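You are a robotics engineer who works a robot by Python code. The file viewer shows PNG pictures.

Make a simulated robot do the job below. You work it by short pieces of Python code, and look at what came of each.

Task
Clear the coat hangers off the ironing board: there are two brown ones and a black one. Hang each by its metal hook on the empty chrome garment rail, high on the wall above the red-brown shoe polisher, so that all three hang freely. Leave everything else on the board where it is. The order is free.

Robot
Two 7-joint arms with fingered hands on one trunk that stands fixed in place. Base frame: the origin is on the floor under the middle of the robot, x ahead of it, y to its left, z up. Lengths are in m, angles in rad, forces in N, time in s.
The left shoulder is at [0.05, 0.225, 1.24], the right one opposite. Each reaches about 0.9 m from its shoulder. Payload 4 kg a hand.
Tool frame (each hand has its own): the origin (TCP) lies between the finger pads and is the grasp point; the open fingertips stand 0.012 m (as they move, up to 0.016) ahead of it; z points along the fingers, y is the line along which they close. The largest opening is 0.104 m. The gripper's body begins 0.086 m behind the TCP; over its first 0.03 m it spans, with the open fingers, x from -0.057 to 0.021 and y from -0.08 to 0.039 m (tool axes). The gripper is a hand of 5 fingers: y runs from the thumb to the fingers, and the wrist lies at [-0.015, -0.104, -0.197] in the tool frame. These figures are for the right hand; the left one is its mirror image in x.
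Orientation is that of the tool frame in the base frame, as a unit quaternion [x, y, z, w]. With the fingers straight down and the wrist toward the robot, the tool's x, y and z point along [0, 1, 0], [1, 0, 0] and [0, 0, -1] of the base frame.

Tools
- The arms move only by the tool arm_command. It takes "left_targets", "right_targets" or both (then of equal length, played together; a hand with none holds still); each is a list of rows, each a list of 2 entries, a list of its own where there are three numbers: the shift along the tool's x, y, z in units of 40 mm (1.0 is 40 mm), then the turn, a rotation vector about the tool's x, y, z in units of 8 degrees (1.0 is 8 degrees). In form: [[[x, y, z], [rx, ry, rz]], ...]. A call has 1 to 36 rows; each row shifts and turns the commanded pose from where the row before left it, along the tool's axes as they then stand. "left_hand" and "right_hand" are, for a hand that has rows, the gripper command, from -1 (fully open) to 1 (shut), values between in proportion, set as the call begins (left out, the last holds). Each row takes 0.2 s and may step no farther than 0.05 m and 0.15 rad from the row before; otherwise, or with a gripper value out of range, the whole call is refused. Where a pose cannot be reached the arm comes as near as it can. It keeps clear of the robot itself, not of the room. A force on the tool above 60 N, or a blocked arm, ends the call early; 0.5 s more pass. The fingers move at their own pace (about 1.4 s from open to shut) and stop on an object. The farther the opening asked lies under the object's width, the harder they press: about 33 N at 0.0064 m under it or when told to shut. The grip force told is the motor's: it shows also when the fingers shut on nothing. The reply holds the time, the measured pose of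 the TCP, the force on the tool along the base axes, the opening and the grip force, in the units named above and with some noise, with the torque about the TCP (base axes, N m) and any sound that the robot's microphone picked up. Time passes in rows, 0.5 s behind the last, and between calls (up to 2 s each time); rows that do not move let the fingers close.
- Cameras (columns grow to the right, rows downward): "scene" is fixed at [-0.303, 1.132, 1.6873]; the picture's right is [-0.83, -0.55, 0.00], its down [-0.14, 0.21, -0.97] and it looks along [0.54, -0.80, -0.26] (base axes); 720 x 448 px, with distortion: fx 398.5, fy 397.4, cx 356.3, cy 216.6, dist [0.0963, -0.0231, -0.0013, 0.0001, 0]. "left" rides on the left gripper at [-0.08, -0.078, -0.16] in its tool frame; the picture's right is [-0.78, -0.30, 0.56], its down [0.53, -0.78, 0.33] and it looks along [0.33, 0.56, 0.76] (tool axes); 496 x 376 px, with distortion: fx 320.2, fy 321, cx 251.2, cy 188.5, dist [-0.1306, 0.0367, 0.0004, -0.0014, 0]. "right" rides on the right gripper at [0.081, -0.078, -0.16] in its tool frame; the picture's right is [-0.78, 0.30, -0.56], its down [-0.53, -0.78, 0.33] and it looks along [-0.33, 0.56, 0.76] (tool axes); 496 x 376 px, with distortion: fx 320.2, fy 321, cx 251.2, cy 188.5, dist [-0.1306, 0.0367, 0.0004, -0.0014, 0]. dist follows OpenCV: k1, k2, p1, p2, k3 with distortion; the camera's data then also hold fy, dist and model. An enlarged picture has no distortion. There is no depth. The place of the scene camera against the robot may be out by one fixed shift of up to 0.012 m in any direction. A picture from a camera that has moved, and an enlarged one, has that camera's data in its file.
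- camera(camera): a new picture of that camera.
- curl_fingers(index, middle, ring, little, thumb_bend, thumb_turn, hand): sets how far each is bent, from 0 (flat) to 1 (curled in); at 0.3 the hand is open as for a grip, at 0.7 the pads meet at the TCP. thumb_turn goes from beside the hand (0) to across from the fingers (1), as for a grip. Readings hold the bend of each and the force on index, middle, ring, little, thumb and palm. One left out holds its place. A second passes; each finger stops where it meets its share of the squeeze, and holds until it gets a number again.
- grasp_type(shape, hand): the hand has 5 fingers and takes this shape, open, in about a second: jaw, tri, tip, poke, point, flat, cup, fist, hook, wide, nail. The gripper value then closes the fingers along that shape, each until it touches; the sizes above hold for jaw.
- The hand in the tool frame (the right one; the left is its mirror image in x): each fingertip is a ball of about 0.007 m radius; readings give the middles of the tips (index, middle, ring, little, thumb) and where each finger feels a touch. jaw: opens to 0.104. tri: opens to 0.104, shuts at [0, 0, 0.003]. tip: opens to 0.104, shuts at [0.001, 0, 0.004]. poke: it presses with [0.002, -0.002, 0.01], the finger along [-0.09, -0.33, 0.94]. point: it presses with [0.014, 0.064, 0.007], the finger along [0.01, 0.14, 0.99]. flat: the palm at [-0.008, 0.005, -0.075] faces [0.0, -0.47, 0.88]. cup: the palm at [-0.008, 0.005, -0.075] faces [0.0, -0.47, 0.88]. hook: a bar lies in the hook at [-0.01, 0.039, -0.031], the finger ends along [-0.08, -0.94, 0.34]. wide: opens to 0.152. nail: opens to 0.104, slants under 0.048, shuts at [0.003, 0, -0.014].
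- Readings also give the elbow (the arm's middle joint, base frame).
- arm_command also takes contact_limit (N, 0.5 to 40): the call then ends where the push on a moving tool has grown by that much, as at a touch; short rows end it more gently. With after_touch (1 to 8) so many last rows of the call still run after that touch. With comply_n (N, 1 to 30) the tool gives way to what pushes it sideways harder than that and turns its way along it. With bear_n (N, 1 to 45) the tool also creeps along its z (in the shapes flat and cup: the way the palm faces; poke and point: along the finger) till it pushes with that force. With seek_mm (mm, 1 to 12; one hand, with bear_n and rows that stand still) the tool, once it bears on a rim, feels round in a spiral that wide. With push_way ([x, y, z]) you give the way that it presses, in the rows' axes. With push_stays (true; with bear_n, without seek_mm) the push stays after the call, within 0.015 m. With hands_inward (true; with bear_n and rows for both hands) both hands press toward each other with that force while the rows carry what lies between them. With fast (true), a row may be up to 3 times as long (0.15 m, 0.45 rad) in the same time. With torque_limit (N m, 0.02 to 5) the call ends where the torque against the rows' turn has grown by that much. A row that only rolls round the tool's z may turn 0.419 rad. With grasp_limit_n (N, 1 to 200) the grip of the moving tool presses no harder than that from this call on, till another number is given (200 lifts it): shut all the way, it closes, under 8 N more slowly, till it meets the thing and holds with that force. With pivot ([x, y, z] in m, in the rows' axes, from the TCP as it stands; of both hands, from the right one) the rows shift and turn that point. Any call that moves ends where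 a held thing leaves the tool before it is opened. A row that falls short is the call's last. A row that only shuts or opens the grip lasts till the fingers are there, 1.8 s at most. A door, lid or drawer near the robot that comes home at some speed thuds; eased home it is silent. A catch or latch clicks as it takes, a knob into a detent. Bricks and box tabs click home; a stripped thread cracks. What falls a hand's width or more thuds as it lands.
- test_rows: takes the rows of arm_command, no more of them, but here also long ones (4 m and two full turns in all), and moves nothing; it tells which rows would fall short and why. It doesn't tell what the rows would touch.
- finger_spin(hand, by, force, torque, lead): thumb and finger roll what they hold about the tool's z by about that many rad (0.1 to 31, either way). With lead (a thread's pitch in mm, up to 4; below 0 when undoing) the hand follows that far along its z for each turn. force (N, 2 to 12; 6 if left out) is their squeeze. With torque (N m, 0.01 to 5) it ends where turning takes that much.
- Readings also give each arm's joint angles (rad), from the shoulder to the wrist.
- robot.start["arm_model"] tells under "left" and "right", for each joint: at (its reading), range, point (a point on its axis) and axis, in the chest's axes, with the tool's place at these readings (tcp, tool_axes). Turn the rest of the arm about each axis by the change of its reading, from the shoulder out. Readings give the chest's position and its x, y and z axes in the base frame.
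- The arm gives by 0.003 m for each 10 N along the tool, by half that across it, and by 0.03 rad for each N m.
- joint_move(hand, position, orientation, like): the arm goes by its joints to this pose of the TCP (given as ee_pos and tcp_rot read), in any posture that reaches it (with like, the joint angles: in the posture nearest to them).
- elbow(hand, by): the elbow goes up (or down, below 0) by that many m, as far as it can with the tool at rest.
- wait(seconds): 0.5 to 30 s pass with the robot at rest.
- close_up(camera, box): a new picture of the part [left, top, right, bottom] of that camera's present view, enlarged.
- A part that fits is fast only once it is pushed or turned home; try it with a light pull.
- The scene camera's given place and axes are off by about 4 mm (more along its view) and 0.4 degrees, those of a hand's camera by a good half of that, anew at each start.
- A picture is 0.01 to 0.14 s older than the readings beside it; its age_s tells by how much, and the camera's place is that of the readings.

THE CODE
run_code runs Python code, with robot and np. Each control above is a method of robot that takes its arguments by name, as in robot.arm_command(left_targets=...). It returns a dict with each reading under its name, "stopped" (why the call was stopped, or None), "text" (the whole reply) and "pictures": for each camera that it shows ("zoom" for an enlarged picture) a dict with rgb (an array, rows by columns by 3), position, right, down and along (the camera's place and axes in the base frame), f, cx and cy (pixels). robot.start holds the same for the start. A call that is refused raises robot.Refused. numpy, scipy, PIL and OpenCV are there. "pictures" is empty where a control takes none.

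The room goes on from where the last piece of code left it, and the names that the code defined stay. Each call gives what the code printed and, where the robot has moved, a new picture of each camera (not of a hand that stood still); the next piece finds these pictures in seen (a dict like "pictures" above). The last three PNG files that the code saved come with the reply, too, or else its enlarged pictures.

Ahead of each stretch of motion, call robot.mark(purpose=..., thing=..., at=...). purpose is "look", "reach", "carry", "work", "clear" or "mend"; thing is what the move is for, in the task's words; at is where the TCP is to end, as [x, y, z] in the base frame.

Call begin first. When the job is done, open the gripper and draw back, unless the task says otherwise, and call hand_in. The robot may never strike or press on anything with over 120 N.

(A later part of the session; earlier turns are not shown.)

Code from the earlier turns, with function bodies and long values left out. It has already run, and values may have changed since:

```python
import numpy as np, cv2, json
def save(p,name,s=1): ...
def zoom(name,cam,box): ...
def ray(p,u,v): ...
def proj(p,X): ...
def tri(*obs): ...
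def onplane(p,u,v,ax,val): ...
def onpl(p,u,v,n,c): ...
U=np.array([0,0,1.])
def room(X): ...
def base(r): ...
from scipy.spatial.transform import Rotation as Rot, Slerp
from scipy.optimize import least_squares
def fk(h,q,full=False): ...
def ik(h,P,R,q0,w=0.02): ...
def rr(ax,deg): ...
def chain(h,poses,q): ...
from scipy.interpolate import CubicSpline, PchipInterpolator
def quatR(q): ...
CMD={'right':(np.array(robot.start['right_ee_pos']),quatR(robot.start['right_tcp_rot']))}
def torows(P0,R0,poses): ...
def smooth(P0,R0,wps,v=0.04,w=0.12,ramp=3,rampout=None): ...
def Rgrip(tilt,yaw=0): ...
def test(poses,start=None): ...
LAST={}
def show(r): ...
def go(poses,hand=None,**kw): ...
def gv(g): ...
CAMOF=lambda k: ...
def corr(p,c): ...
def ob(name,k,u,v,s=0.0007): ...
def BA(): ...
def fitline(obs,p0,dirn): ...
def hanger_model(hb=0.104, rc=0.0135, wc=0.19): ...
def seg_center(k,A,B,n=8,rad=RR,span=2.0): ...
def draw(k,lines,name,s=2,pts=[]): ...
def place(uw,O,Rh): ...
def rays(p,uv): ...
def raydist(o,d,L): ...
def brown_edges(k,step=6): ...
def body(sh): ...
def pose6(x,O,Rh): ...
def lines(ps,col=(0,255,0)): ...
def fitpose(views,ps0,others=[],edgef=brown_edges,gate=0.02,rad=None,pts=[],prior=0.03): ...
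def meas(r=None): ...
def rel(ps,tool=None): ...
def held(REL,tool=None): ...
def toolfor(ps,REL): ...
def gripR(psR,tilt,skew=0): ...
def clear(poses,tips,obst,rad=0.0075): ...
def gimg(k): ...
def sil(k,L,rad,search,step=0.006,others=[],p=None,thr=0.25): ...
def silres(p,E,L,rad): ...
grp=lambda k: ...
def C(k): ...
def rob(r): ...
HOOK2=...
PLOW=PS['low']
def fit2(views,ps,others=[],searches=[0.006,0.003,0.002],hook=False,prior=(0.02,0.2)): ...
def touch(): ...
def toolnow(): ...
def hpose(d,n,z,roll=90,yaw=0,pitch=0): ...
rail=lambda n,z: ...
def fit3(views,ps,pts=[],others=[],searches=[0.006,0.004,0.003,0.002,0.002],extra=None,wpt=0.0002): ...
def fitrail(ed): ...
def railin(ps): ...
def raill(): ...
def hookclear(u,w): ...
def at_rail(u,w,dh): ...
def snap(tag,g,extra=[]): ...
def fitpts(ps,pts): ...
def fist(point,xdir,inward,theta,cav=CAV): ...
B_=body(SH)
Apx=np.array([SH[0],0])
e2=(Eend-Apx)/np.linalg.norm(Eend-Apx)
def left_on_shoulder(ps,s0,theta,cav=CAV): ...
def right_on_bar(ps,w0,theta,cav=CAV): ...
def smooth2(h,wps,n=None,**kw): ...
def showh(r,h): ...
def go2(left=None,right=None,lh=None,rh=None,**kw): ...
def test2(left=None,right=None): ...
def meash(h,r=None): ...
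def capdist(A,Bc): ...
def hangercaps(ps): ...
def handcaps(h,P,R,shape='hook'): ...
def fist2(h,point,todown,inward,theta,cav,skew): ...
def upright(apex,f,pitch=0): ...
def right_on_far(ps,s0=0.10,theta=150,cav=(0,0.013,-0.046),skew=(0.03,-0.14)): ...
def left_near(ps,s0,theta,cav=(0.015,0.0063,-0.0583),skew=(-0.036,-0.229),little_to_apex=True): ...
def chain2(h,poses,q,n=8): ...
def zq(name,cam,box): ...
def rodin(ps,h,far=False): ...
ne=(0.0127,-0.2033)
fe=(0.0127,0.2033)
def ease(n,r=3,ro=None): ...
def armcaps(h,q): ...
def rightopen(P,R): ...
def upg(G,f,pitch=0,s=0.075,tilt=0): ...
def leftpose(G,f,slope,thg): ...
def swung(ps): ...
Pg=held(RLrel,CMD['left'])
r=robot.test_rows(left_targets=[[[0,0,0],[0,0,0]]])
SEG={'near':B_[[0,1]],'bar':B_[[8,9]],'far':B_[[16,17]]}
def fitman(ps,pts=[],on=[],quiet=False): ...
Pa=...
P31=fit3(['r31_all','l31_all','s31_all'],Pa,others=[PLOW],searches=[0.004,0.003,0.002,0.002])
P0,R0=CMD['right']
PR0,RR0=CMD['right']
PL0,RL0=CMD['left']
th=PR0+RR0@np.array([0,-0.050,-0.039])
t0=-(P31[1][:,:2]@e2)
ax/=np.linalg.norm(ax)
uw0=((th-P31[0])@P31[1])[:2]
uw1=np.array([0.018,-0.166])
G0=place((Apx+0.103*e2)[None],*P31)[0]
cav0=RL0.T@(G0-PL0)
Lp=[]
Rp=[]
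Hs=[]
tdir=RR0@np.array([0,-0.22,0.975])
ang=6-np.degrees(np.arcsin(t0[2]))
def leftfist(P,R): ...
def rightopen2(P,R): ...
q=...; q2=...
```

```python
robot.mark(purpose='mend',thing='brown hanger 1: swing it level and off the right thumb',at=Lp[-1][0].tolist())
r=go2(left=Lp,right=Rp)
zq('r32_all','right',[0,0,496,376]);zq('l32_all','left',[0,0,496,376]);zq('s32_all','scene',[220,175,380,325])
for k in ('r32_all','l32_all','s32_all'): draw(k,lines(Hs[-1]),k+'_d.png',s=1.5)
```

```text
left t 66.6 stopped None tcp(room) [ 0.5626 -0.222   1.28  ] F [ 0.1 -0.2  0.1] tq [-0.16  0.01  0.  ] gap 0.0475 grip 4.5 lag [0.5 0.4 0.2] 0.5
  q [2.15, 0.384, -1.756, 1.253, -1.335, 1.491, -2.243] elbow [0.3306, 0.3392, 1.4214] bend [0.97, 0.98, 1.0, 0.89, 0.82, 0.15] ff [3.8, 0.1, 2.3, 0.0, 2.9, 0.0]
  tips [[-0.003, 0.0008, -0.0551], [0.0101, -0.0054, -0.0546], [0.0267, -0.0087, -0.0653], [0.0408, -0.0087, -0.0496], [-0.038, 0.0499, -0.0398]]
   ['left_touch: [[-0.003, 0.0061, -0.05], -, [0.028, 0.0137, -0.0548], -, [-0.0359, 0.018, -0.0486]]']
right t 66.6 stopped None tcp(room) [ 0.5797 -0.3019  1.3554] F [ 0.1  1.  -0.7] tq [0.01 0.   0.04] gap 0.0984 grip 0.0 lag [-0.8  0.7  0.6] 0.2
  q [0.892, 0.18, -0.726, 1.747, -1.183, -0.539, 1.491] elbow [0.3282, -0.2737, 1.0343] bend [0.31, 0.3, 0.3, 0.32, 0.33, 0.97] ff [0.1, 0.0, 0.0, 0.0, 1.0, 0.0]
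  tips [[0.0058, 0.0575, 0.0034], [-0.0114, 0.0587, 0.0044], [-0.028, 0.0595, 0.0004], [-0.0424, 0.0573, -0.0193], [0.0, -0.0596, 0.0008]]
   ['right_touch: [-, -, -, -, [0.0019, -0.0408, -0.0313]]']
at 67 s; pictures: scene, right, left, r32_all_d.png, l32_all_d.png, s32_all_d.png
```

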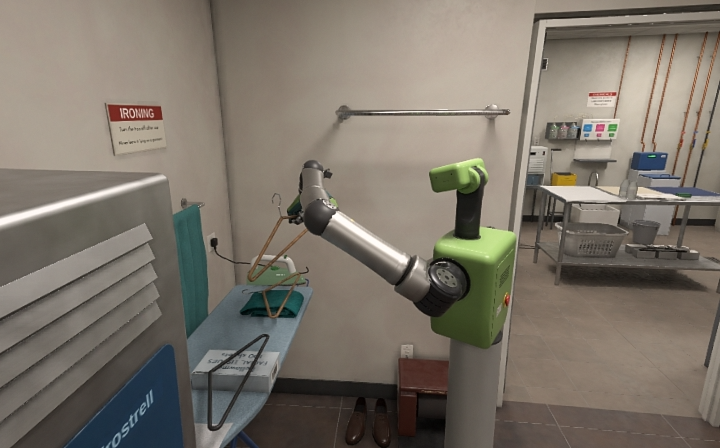

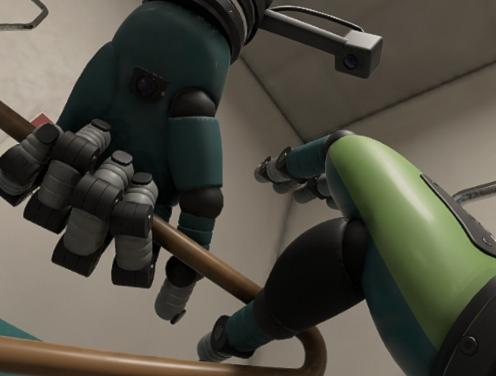

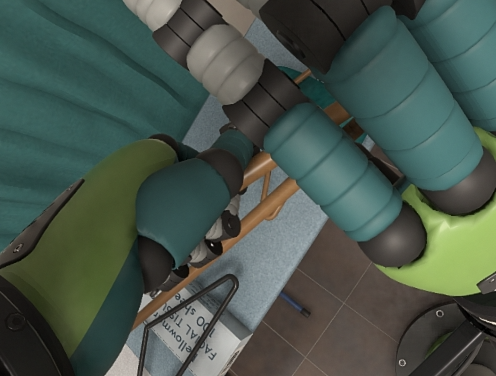

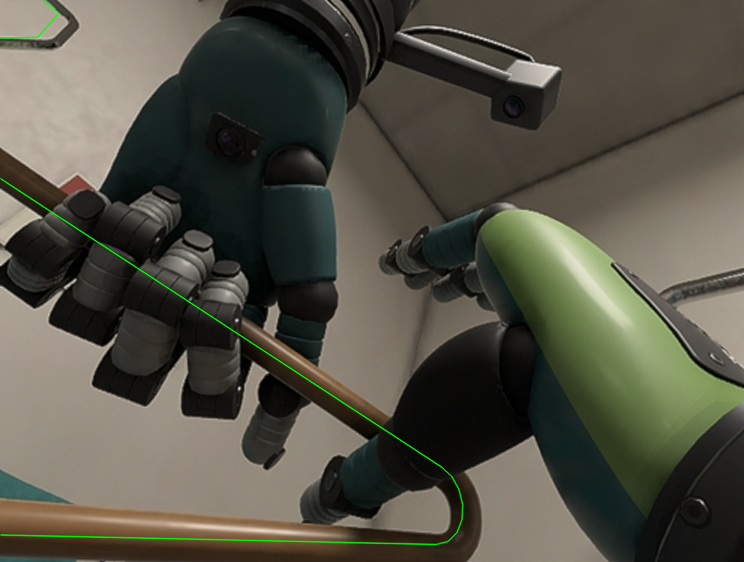

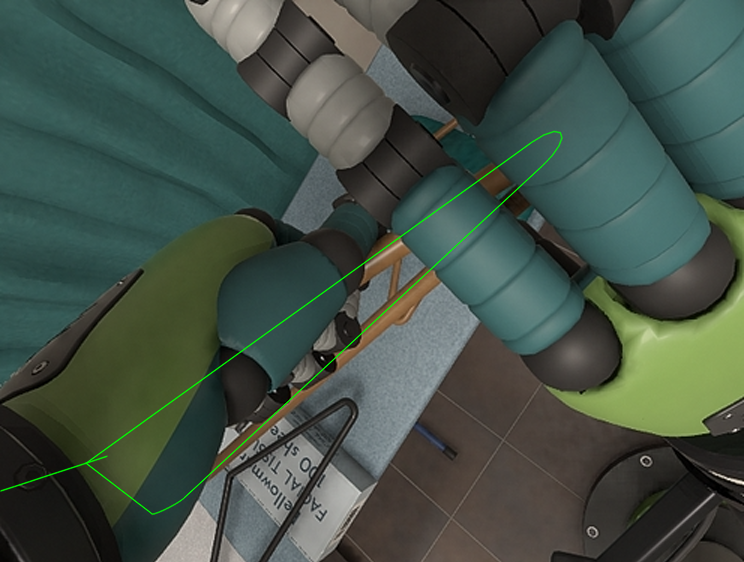

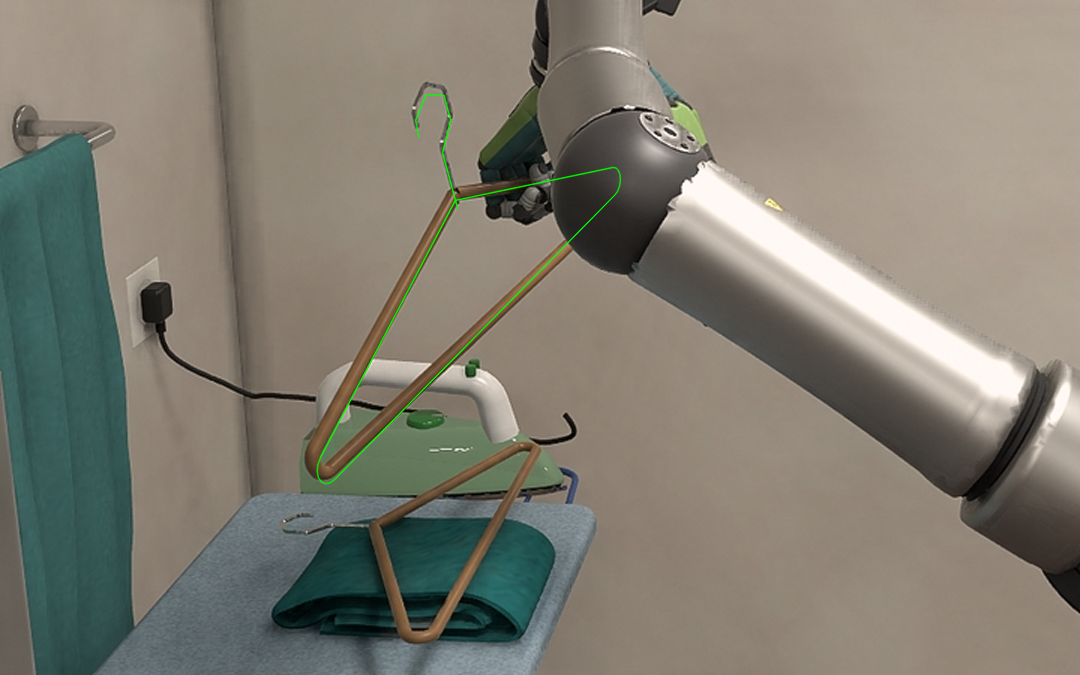

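```python
Pa=fitman(Hs[-1],[('s32_all',fe,214,314),('s32_all',(0.203,0),287,57),('s32_all',Apx,303,128),('r32_all',ne,314,350)],[('r32_all','near',20,125),('r32_all','near',200,257),('r32_all','bar',20,356),('r32_all','bar',200,362),('s32_all','bar',360,182)])
P32=fit3(['r32_all','s32_all'],Pa,others=[PLOW],searches=[0.004,0.003,0.002,0.002])
for k in ('r32_all','s32_all'): draw(k,lines(P32),k+'_d.png',s=1.5)
rodin(P32,'left')
PR0,RR0=CMD['right']
for z in (-0.04,-0.03,-0.02,0):
    X=PR0+RR0@np.array([0,np.interp(z,[-0.04,0],[-0.049,-0.0596]),z]);print(z,((X-P32[0])@P32[1]).round(4))
print(P32[1].round(3))
```

```text
[ 0.1 -1.3 -0.8  0.2  1.   0.9 -1.5 -1.2  0.3 -1.6 -0.  -1.8  0. ] [ 0.6139 -0.1564  1.2321] [0.1255 0.2498 0.9601] [ 0.3585  0.891  -0.2787]
med mm [('r32_all', 84, 0.31), ('s32_all', 229, 0.11)] pts mm []
O [ 0.6162 -0.157   1.2328] u [0.1272 0.2533 0.959 ] w [ 0.3815  0.88   -0.283 ]
  x -0.03 s 0.144 [ 0.0151 -0.0455]
  x -0.006 s 0.12 [ 0.0125 -0.0496]
  x 0.011 s 0.103 [ 0.0106 -0.0525]
  x 0.028 s 0.085 [ 0.0087 -0.0555]
  x 0.046 s 0.067 [ 0.0068 -0.0585]
  theta hanger 74.6 dir [-0.98   0.107  0.168] gravity in tool [0.05 0.26 0.96]
-0.04 [ 0.0209 -0.1688  0.007 ]
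-0.03 [ 0.0204 -0.1669 -0.0031]
-0.02 [ 0.0198 -0.165  -0.0133]
0 [ 0.0187 -0.1612 -0.0336]
[[-0.011 -0.09  -0.996]
 [ 0.283  0.955 -0.089]
 [ 0.959 -0.283  0.015]]
at 67 s; pictures: r32_all_d.png, s32_all_d.png
```

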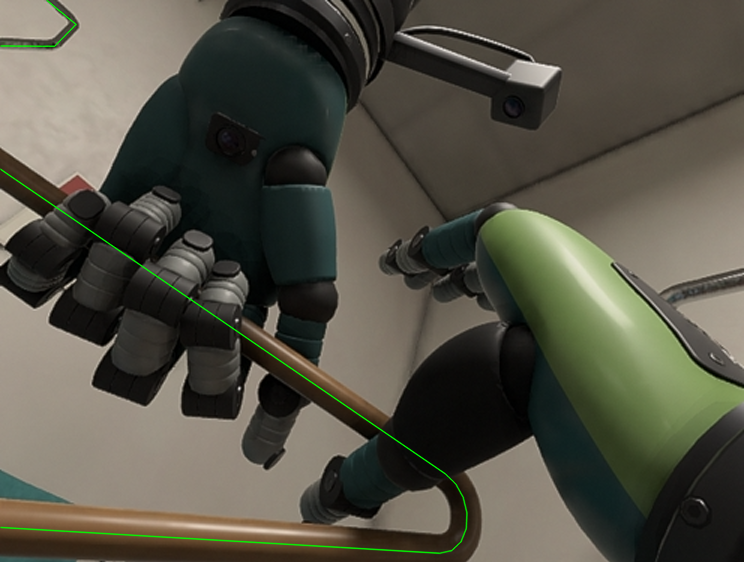

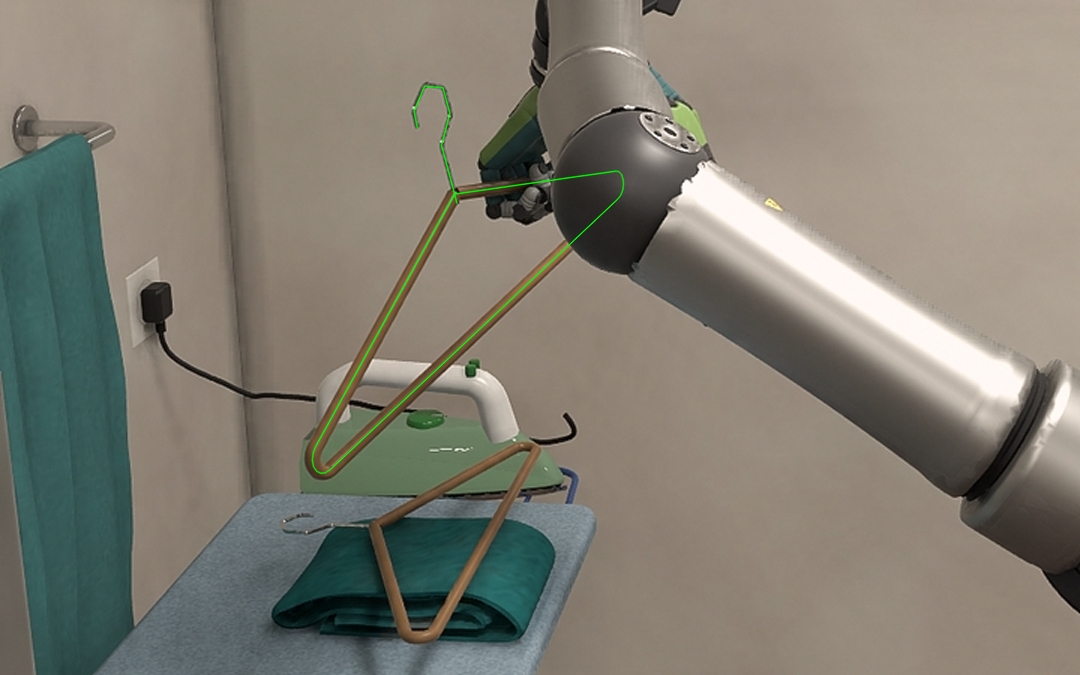

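```python
RLrel=rel(P32,CMD['left']);CAVL=(0.011,0.0106,-0.0525);SKL=(-0.109,-0.171)
PR0,RR0=CMD['right'];PL0,RL0=CMD['left']
print('G now',place((Apx+0.103*e2)[None],*P32)[0])
def pathR(P0,R0,wps,ts,n):
    """poses at rows 1..n through way points reached at the given rows; piecewise turn, smooth in time"""
    Ps=np.array([P0]+[a for a,b in wps]);Rs=[R0]+[b for a,b in wps];t=np.r_[0,ts].astype(float)
    tt=np.r_[-1,t,t[-1]+1];fp=PchipInterpolator(tt,np.r_[Ps[:1],Ps,Ps[-1:]])
    qs=[Rot.from_matrix(r).as_quat() for r in Rs]
    for i in range(1,len(qs)):
        if qs[i]@qs[i-1]<0:qs[i]=-qs[i]
    qs=np.array(qs);fq=PchipInterpolator(tt,np.r_[qs[:1],qs,qs[-1:]])
    return [(fp(min(k,t[-1])),Rot.from_quat(fq(min(k,t[-1]))).as_matrix()) for k in range(1,n+1)]
def maxstep(P0,R0,poses):
    a=np.array(torows(P0,R0,poses));return (np.linalg.norm(a[:,0],axis=1).max()*0.04).round(3),(np.linalg.norm(a[:,1],axis=1).max()*np.radians(8)).round(3)
Lw=[(PL0,RL0),leftpose((0.625,0.125,1.31),210,6,72),leftpose((0.625,0.115,1.28),255,4,62),leftpose((0.615,0.09,1.255),300,8,58),leftpose((0.605,0.06,1.24),340,18,58),leftpose((0.60,0.05,1.24),358,24,58)]
PS=swung(held(RLrel,Lw[-1]));TG=right_on_far(PS,0.10,150)
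nrm=P32[1][:,2]
Rw=[(PR0+nrm*0.055+[0,0,-0.003],RR0),(PR0+np.array([-0.11,-0.09,-0.04]),rr([0,0,1],-5)@RR0),(TG[0]+np.array([-0.08,-0.20,0.06]),TG[1]),(TG[0]+np.array([-0.08,-0.18,0.065]),TG[1]),(TG[0]+np.array([-0.085,-0.05,0.085]),TG[1])]
n=36
Lp=pathR(PL0,RL0,Lw,[5,12,19,26,32,36],n);Rp=pathR(PR0,RR0,Rw,[5,9,18,28,36],n)
print(maxstep(PL0,RL0,Lp),maxstep(PR0,RR0,Rp))
q=np.array(LAST['r']['left_joint angles']);q2=np.array(LAST['r']['right_joint angles'])
for i,((PL,RL),(PR,RR)) in enumerate(zip(Lp,Rp)):
    q=ik('left',PL,RL,q)[0];q2=ik('right',PR,RR,q2)[0];ps=swung(held(RLrel,(PL,RL)))
    if i%2 or i<8:print(i+1,q.round(1),q2.round(1),'h-right',capdist(hangercaps(ps),rightopen2(PR,RR)+armcaps('right',q2)),'h-left',capdist(hangercaps(ps),armcaps('left',q))[0],'hands',capdist(leftfist(PL,RL)+armcaps('left',q),rightopen2(PR,RR)+armcaps('right',q2)))
test2(Lp,Rp)
```

```text
G now [0.6233 0.0896 1.327 ]
(np.float64(0.007), np.float64(0.129)) (np.float64(0.036), np.float64(0.135))
1 [ 2.2  0.4 -1.8  1.2 -1.3  1.5 -2.2] [ 0.9  0.2 -0.7  1.8 -1.2 -0.6  1.5] h-right (2, 0, 14) h-left 86 hands (2, 6, 14)
2 [ 2.2  0.4 -1.8  1.2 -1.3  1.5 -2.2] [ 0.9  0.2 -0.8  1.8 -1.1 -0.6  1.5] h-right (3, 0, 14) h-left 86 hands (4, 6, 14)
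3 [ 2.2  0.4 -1.8  1.2 -1.3  1.5 -2.2] [ 0.9  0.2 -0.8  1.8 -1.1 -0.6  1.4] h-right (5, 0, 14) h-left 86 hands (12, 6, 14)
4 [ 2.2  0.4 -1.8  1.2 -1.3  1.5 -2.2] [ 0.9  0.2 -0.8  1.9 -1.1 -0.7  1.4] h-right (8, 0, 14) h-left 86 hands (21, 4, 5)
5 [ 2.2  0.4 -1.8  1.2 -1.3  1.5 -2.2] [ 0.9  0.3 -0.8  1.9 -1.1 -0.7  1.4] h-right (16, 0, 14) h-left 86 hands (21, 4, 8)
6 [ 2.2  0.4 -1.8  1.3 -1.3  1.5 -2.2] [ 0.8  0.3 -0.8  2.  -1.1 -0.7  1.3] h-right (31, 7, 14) h-left 86 hands (24, 4, 6)
7 [ 2.2  0.4 -1.8  1.3 -1.3  1.5 -2.2] [ 0.8  0.4 -0.8  2.1 -1.1 -0.7  1.3] h-right (50, 7, 14) h-left 84 hands (39, 4, 6)
8 [ 2.2  0.4 -1.8  1.3 -1.3  1.5 -2.1] [ 0.7  0.4 -0.8  2.2 -1.1 -0.8  1.3] h-right (82, 6, 14) h-left 82 hands (68, 4, 6)
10 [ 2.2  0.4 -1.8  1.3 -1.3  1.5 -2. ] [ 0.6  0.6 -0.7  2.3 -1.  -0.8  1.4] h-right (146, 5, 14) h-left 74 hands (125, 4, 6)
12 [ 2.2  0.4 -1.9  1.3 -1.3  1.5 -1.8] [ 0.6  0.7 -0.6  2.3 -0.8 -0.8  1.4] h-right (221, 5, 14) h-left 65 hands (198, 4, 6)
14 [ 2.2  0.4 -1.9  1.2 -1.3  1.6 -1.7] [ 0.5  0.9 -0.4  2.4 -0.4 -0.9  1.5] h-right (300, 5, 14) h-left 49 hands (280, 4, 6)
16 [ 2.2  0.3 -1.9  1.2 -1.3  1.6 -1.4] [ 0.4  1.2 -0.2  2.4 -0.1 -0.9  1.7] h-right (370, 6, 14) h-left 33 hands (340, 15, 15)
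18 [ 2.2  0.3 -1.9  1.1 -1.2  1.6 -1.2] [ 0.3  1.2 -0.1  2.3  0.1 -0.8  1.7] h-right (406, 8, 14) h-left 29 hands (340, 15, 15)
20 [ 2.1  0.3 -2.   1.1 -1.2  1.6 -1. ] [ 0.3  1.2 -0.1  2.3  0.1 -0.8  1.7] h-right (388, 22, 4) h-left 37 hands (340, 15, 15)
22 [ 2.1  0.2 -2.   1.1 -1.1  1.6 -0.8] [ 0.3  1.2 -0.1  2.3  0.1 -0.8  1.7] h-right (347, 21, 4) h-left 49 hands (340, 15, 15)
24 [ 2.1  0.2 -2.   1.  -1.1  1.7 -0.5] [ 0.3  1.2 -0.1  2.4  0.1 -0.9  1.6] h-right (300, 16, 4) h-left 60 hands (340, 15, 15)
26 [ 2.1  0.2 -2.   1.  -1.   1.7 -0.3] [ 0.4  1.2 -0.1  2.4  0.1 -0.9  1.6] h-right (250, 16, 4) h-left 69 hands (327, 14, 14)
28 [ 2.1  0.2 -2.   0.9 -1.   1.7 -0.1] [ 0.4  1.1 -0.1  2.4  0.1 -0.9  1.6] h-right (201, 16, 14) h-left 77 hands (307, 14, 14)
30 [ 2.1  0.1 -2.   0.9 -0.9  1.7  0.1] [ 0.5  1.  -0.2  2.4  0.1 -1.   1.5] h-right (118, 16, 14) h-left 80 hands (272, 14, 14)
32 [ 2.   0.2 -2.   0.9 -0.9  1.7  0.3] [ 0.7  0.9 -0.4  2.4  0.  -1.2  1.5] h-right (52, 16, 14) h-left 80 hands (224, 14, 14)
34 [ 2.   0.2 -1.9  1.  -0.9  1.6  0.5] [ 0.8  0.7 -0.5  2.4 -0.  -1.3  1.4] h-right (49, 16, 14) h-left 81 hands (175, 13, 14)
36 [ 2.   0.2 -1.9  1.  -0.9  1.6  0.7] [ 0.8  0.7 -0.5  2.4 -0.1 -1.4  1.4] h-right (66, 16, 14) h-left 80 hands (152, 13, 14)
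['every row is in reach']
at 67 s; pictures: scene
```

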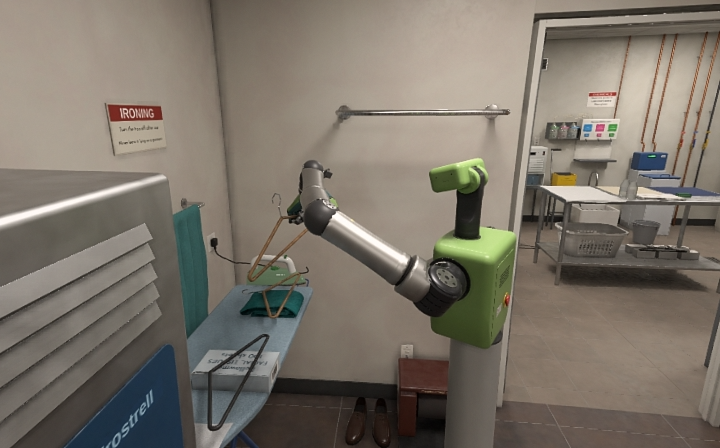

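```python
Wt=(TG[0]+np.array([-0.06,-0.06,0.11]),TG[1])
Rmid=Slerp([0,1],Rot.from_matrix([RR0,TG[1]]))(0.2).as_matrix()
Rw=[(PR0+nrm*0.055+[0,0,-0.003],RR0),(PR0+np.array([-0.095,-0.075,-0.02]),Rmid),Wt]
Lp=pathR(PL0,RL0,Lw,[5,12,19,26,32,36],n);Rp=pathR(PR0,RR0,Rw,[5,10,24],n)
print(maxstep(PL0,RL0,Lp),maxstep(PR0,RR0,Rp))
q=np.array(LAST['r']['left_joint angles']);q2=np.array(LAST['r']['right_joint angles'])
for i,((PL,RL),(PR,RR)) in enumerate(zip(Lp,Rp)):
    q=ik('left',PL,RL,q)[0];q2=ik('right',PR,RR,q2)[0];ps=swung(held(RLrel,(PL,RL)))
    if i%2 or i<8:print(i+1,q2.round(1),'h-right',capdist(hangercaps(ps),rightopen2(PR,RR)+armcaps('right',q2)),capdist(hangercaps(held(RLrel,(PL,RL))),rightopen2(PR,RR)+armcaps('right',q2)),'hands',capdist(leftfist(PL,RL)+armcaps('left',q),rightopen2(PR,RR)+armcaps('right',q2)))
test2(Lp,Rp)
```

```text
(np.float64(0.007), np.float64(0.129)) (np.float64(0.021), np.float64(0.063))
1 [ 0.9  0.2 -0.7  1.8 -1.2 -0.6  1.5] h-right (2, 0, 14) (2, 0, 14) hands (2, 6, 14)
2 [ 0.9  0.2 -0.8  1.8 -1.1 -0.6  1.5] h-right (3, 0, 14) (3, 0, 14) hands (5, 6, 14)
3 [ 0.9  0.2 -0.8  1.9 -1.1 -0.6  1.4] h-right (5, 0, 14) (5, 0, 14) hands (14, 6, 14)
4 [ 0.9  0.3 -0.8  1.9 -1.1 -0.7  1.4] h-right (8, 0, 14) (8, 0, 14) hands (21, 4, 7)
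5 [ 0.9  0.3 -0.8  1.9 -1.1 -0.7  1.4] h-right (16, 0, 14) (16, 0, 14) hands (21, 4, 8)
6 [ 0.9  0.3 -0.8  2.  -1.  -0.7  1.3] h-right (26, 0, 14) (26, 0, 14) hands (21, 4, 6)
7 [ 0.8  0.3 -0.8  2.1 -1.  -0.7  1.3] h-right (39, 7, 14) (39, 7, 14) hands (24, 4, 6)
8 [ 0.8  0.4 -0.8  2.1 -0.9 -0.8  1.3] h-right (60, 7, 14) (59, 7, 14) hands (37, 4, 6)
10 [ 0.8  0.4 -0.7  2.2 -0.8 -0.8  1.3] h-right (107, 5, 14) (107, 5, 14) hands (75, 4, 6)
12 [ 0.8  0.5 -0.7  2.3 -0.7 -0.9  1.3] h-right (146, 5, 14) (144, 6, 14) hands (106, 4, 6)
14 [ 0.8  0.5 -0.7  2.3 -0.5 -1.   1.3] h-right (185, 6, 14) (183, 7, 14) hands (140, 4, 6)
16 [ 0.8  0.5 -0.6  2.3 -0.4 -1.1  1.2] h-right (223, 0, 14) (217, 8, 14) hands (178, 4, 6)
18 [ 0.8  0.6 -0.5  2.3 -0.2 -1.2  1.2] h-right (244, 0, 14) (235, 8, 14) hands (208, 3, 6)
20 [ 0.8  0.6 -0.5  2.3 -0.1 -1.3  1.2] h-right (236, 21, 4) (240, 8, 14) hands (213, 3, 14)
22 [ 0.8  0.6 -0.4  2.3 -0.  -1.3  1.2] h-right (208, 21, 4) (223, 16, 4) hands (211, 3, 14)
24 [ 0.8  0.6 -0.4  2.3 -0.  -1.3  1.2] h-right (179, 21, 4) (191, 16, 14) hands (205, 3, 14)
26 [ 0.8  0.6 -0.4  2.3 -0.  -1.3  1.2] h-right (156, 21, 4) (149, 16, 14) hands (198, 3, 14)
28 [ 0.8  0.6 -0.4  2.3 -0.  -1.3  1.2] h-right (125, 16, 14) (105, 16, 14) hands (189, 14, 14)
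30 [ 0.8  0.6 -0.4  2.3 -0.  -1.3  1.2] h-right (83, 16, 14) (66, 16, 14) hands (179, 14, 14)
32 [ 0.8  0.6 -0.4  2.3 -0.  -1.3  1.2] h-right (53, 16, 14) (51, 16, 14) hands (173, 14, 14)
34 [ 0.8  0.6 -0.4  2.3 -0.  -1.3  1.2] h-right (46, 16, 14) (60, 16, 14) hands (163, 13, 14)
36 [ 0.8  0.6 -0.4  2.3 -0.  -1.3  1.2] h-right (53, 16, 14) (70, 16, 14) hands (157, 13, 14)
['every row is in reach']
at 67 s; pictures: scene
```

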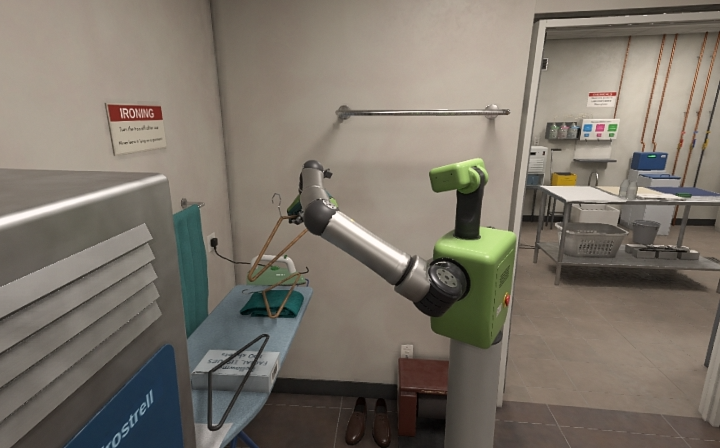

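```python
robot.mark(purpose='mend',thing='brown hanger 1: turn it upright for the right hand',at=Lp[-1][0].tolist())
r=go2(left=Lp,right=Rp)
```

```text
left t 74.2 stopped None tcp(room) [ 0.5834 -0.2622  1.2008] F [-0.3 -0.3 -0.5] tq [ 0.04 -0.03  0.01] gap 0.0475 grip 3.5 lag [0.7 0.  1.2] 0.2
  q [2.072, 0.22, -1.986, 1.005, -0.78, 1.538, 0.648] elbow [0.3569, 0.284, 1.3996] bend [0.97, 0.98, 1.0, 0.89, 0.82, 0.15] ff [3.9, 0.1, 2.2, 0.1, 1.8, 0.0]
  tips [[-0.003, 0.0008, -0.0551], [0.0101, -0.0054, -0.0546], [0.0267, -0.0087, -0.0653], [0.0408, -0.0087, -0.0496], [-0.0382, 0.0497, -0.0387]]
   ['left_touch: [[-0.0028, 0.0056, -0.05], -, [0.0285, 0.0138, -0.0553], -, [-0.035, 0.0187, -0.0486]]']
right t 74.2 stopped None tcp(room) [ 0.4124 -0.4255  1.3221] F [ 0.4  0.6 -0.2] tq [0.   0.   0.01] gap 0.0967 grip 0.0 lag [-0.3  1.4 -0.1] 0.5
  q [0.84, 0.565, -0.412, 2.335, 0.0, -1.325, 1.215] elbow [0.2848, -0.4087, 1.0511] bend [0.31, 0.3, 0.3, 0.32, 0.35, 0.97] ff [0.0, 0.0, 0.0, 0.0, 0.0, 0.0]
  tips [[0.0058, 0.0575, 0.0034], [-0.0114, 0.0587, 0.0044], [-0.028, 0.0595, 0.0004], [-0.0424, 0.0573, -0.0193], [0.0003, -0.0589, 0.0015]]
   []
at 74 s; pictures: scene, right, left
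```

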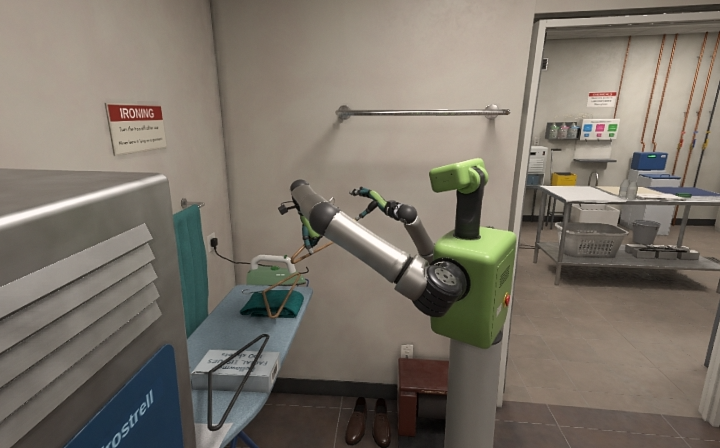

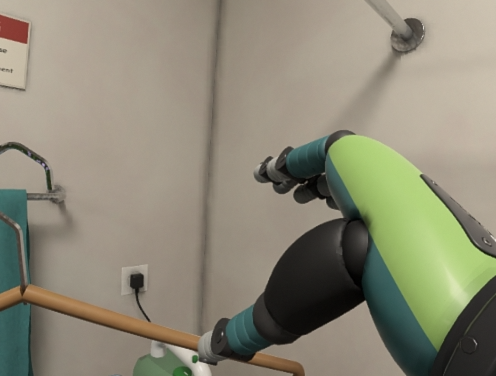

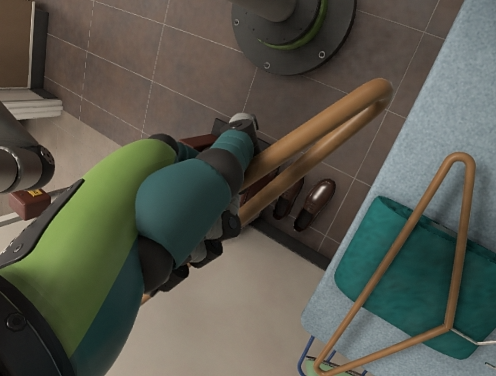

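```python
robot.mark(purpose='mend',thing='brown hanger 1: take its far shoulder in the right hand',at=TG[0].tolist())
r=robot.grasp_type(shape='hook',hand='right');LAST['r']=r;showh(r,'right')
zq('r33_all','right',[0,0,496,376]);zq('l33_all','left',[0,0,496,376]);zq('s33_all','scene',[260,175,420,285])
Pg=held(RLrel,CMD['left'])
for k in ('r33_all','l33_all','s33_all'): draw(k,lines(Pg),k+'_d.png',s=2 if k[0]!='s' else 1.5)
```

```text
right t 76.0 stopped None tcp(room) [ 0.4124 -0.4256  1.3221] F [0.6 0.1 0.6] tq [0.01 0.03 0.01] gap 0.0399 grip 0.0 lag [-0.4  1.3 -0.1] 0.4
  q [0.84, 0.565, -0.412, 2.335, -0.002, -1.325, 1.215] elbow [0.2848, -0.4087, 1.0511] bend [0.56, 0.49, 0.55, 0.61, 0.73, 0.17] ff [0.0, 0.0, 0.0, 0.0, 0.0, 0.0]
  tips [[0.0079, 0.0351, -0.0137], [-0.0106, 0.0401, -0.0077], [-0.0287, 0.0343, -0.0151], [-0.0465, 0.026, -0.0278], [0.0481, 0.0502, -0.0419]]
   []
at 76 s; pictures: scene, right, r33_all_d.png, l33_all_d.png, s33_all_d.png
```

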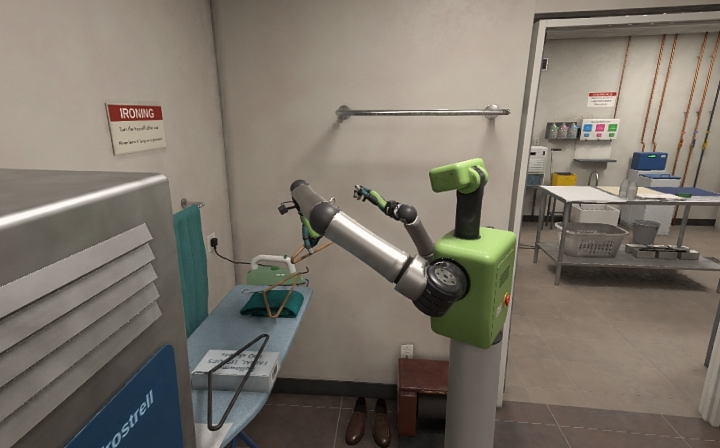

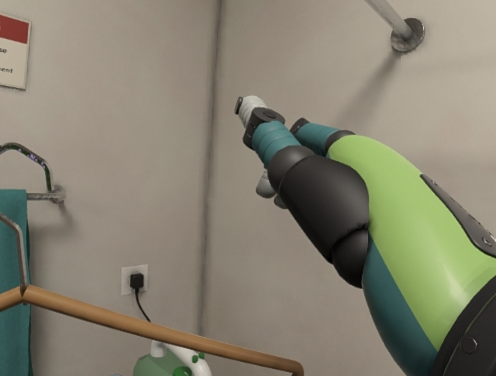

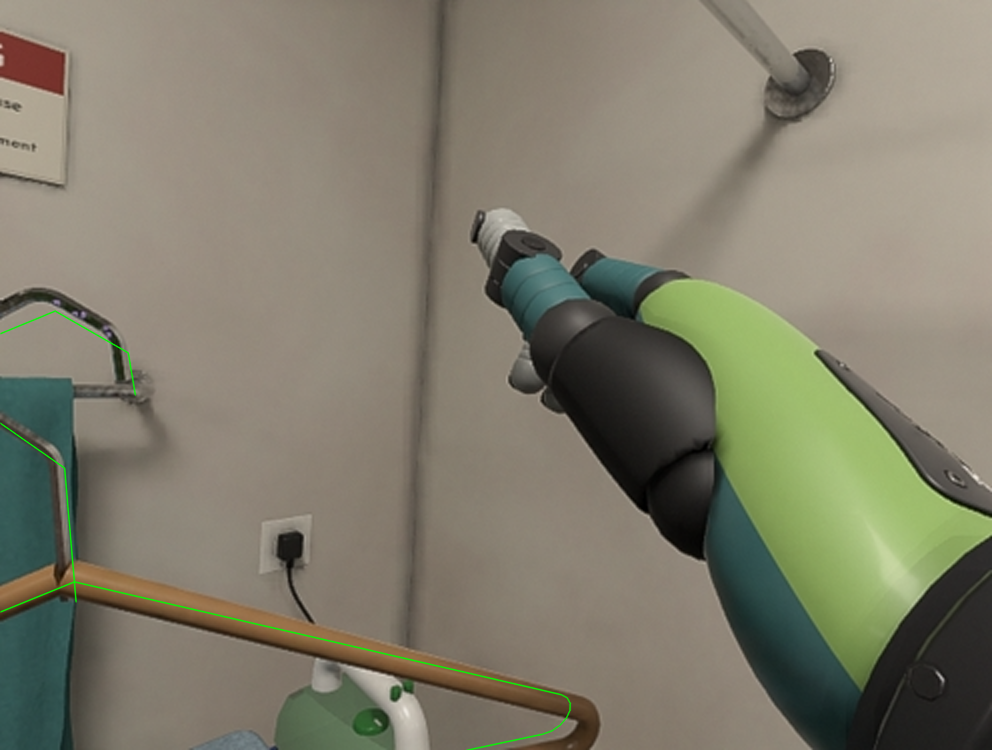

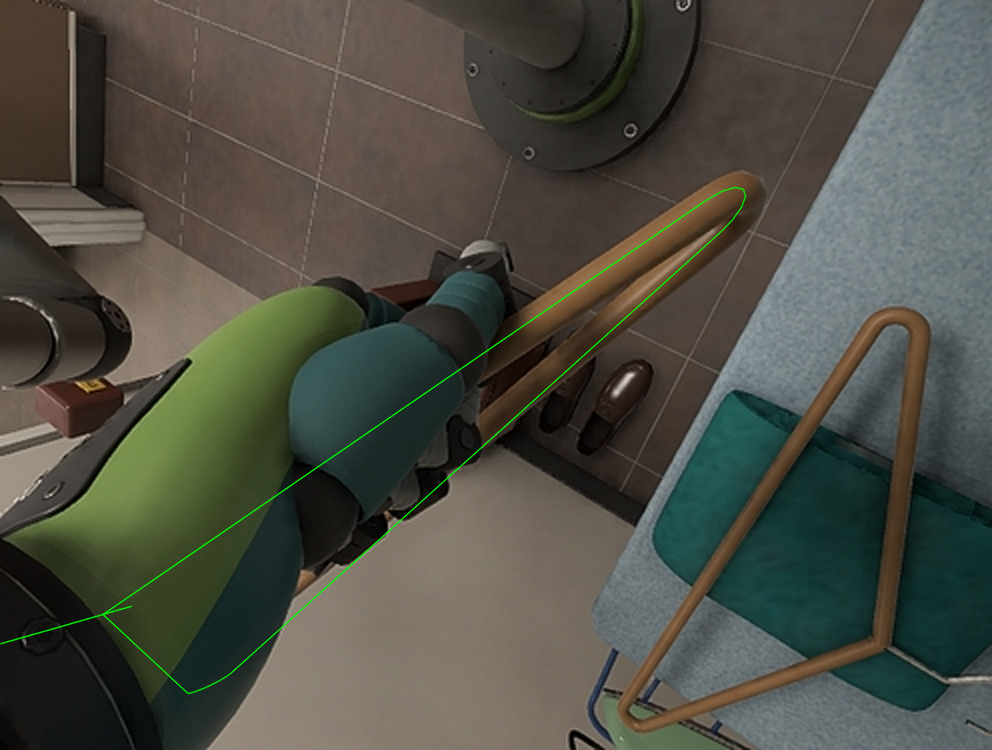

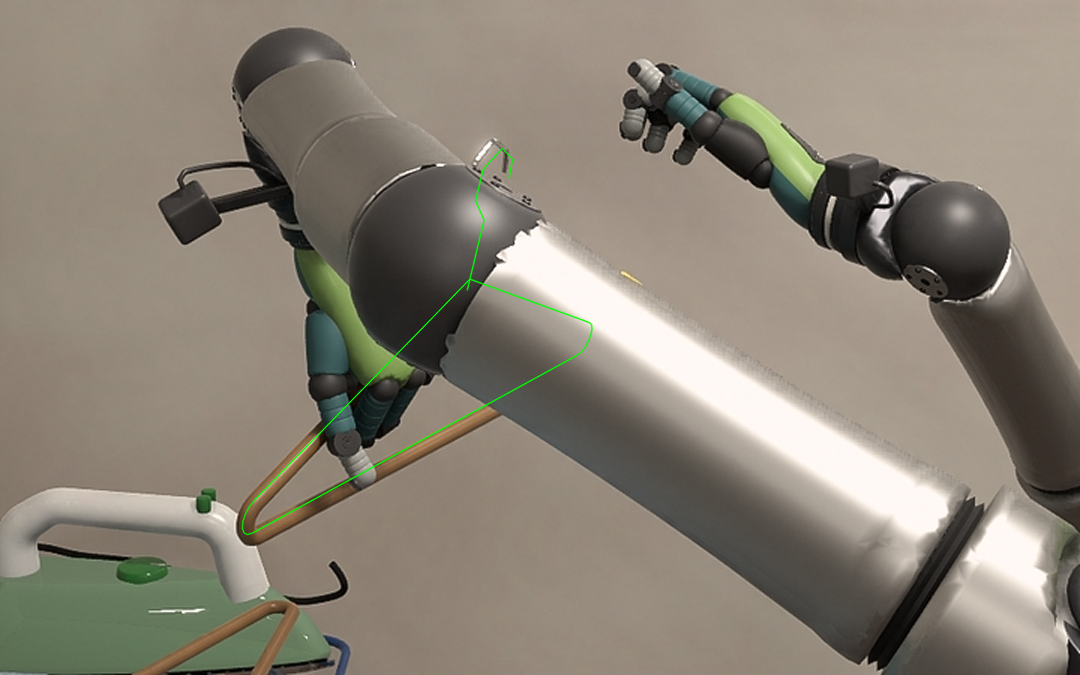

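```python
Pa=fitman(Pg,[('r33_all',fe,294,361),('r33_all',Apx,33,289),('r33_all',HOOK2[1],27,228),('r33_all',HOOK2[6],61,191),('r33_all',HOOK2[4],20,147),('l33_all',ne,375,94),('s33_all',ne,163,353),('s33_all',HOOK2[4],330,94)],[('r33_all','far',200,332),('l33_all','near',260,166),('l33_all','bar',250,207),('s33_all','bar',320,280)])
P33=fit3(['r33_all','l33_all','s33_all'],Pa,pts=[('r33_all',1,27,228),('r33_all',4,20,147),('s33_all',4,330,94)],others=[PLOW],searches=[0.004,0.003,0.002,0.002],wpt=0.0005)
for k in ('r33_all','l33_all','s33_all'): draw(k,lines(P33),k+'_d.png',s=1.5)
rodin(P33,'left');print(P33[1].round(3),place(Apx[None],*P33))
```

```text
[ 0.2  0.7 -0.3  0.2 -0.2  0.6 -0.1  0.3  0.1  0.8 -0.9  0.9 -0.7 -0.8 -1.1  0.8  0.3 -0.4  0.7 -1.2] [ 0.5211 -0.3367  1.1727] [-0.1776  0.1209  0.9767] [-0.4431 -0.896   0.0303]
med mm [('r33_all', 88, 0.35), ('l33_all', 158, 0.89), ('s33_all', 177, 0.3)] pts mm [-0.1, 0.5, 0.4, 0.6, -0.5, 0.9]
O [ 0.5204 -0.3372  1.1738] u [-0.1821  0.1238  0.9755] w [-0.4463 -0.8944  0.0303]
  x -0.03 s 0.145 [ 0.0155 -0.0444]
  x -0.006 s 0.12 [ 0.013  -0.0494]
  x 0.011 s 0.103 [ 0.0113 -0.0529]
  x 0.028 s 0.085 [ 0.0095 -0.0564]
  x 0.046 s 0.067 [ 0.0076 -0.0601]
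  theta hanger 70.9 dir [-0.974  0.101  0.201] gravity in tool [-0.22  0.52  0.83]
[[-0.219  0.04   0.975]
 [ 0.021 -0.999  0.045]
 [ 0.975  0.03   0.218]] [[ 0.5937 -0.0425  1.2841]]
at 76 s; pictures: r33_all_d.png, l33_all_d.png, s33_all_d.png
```

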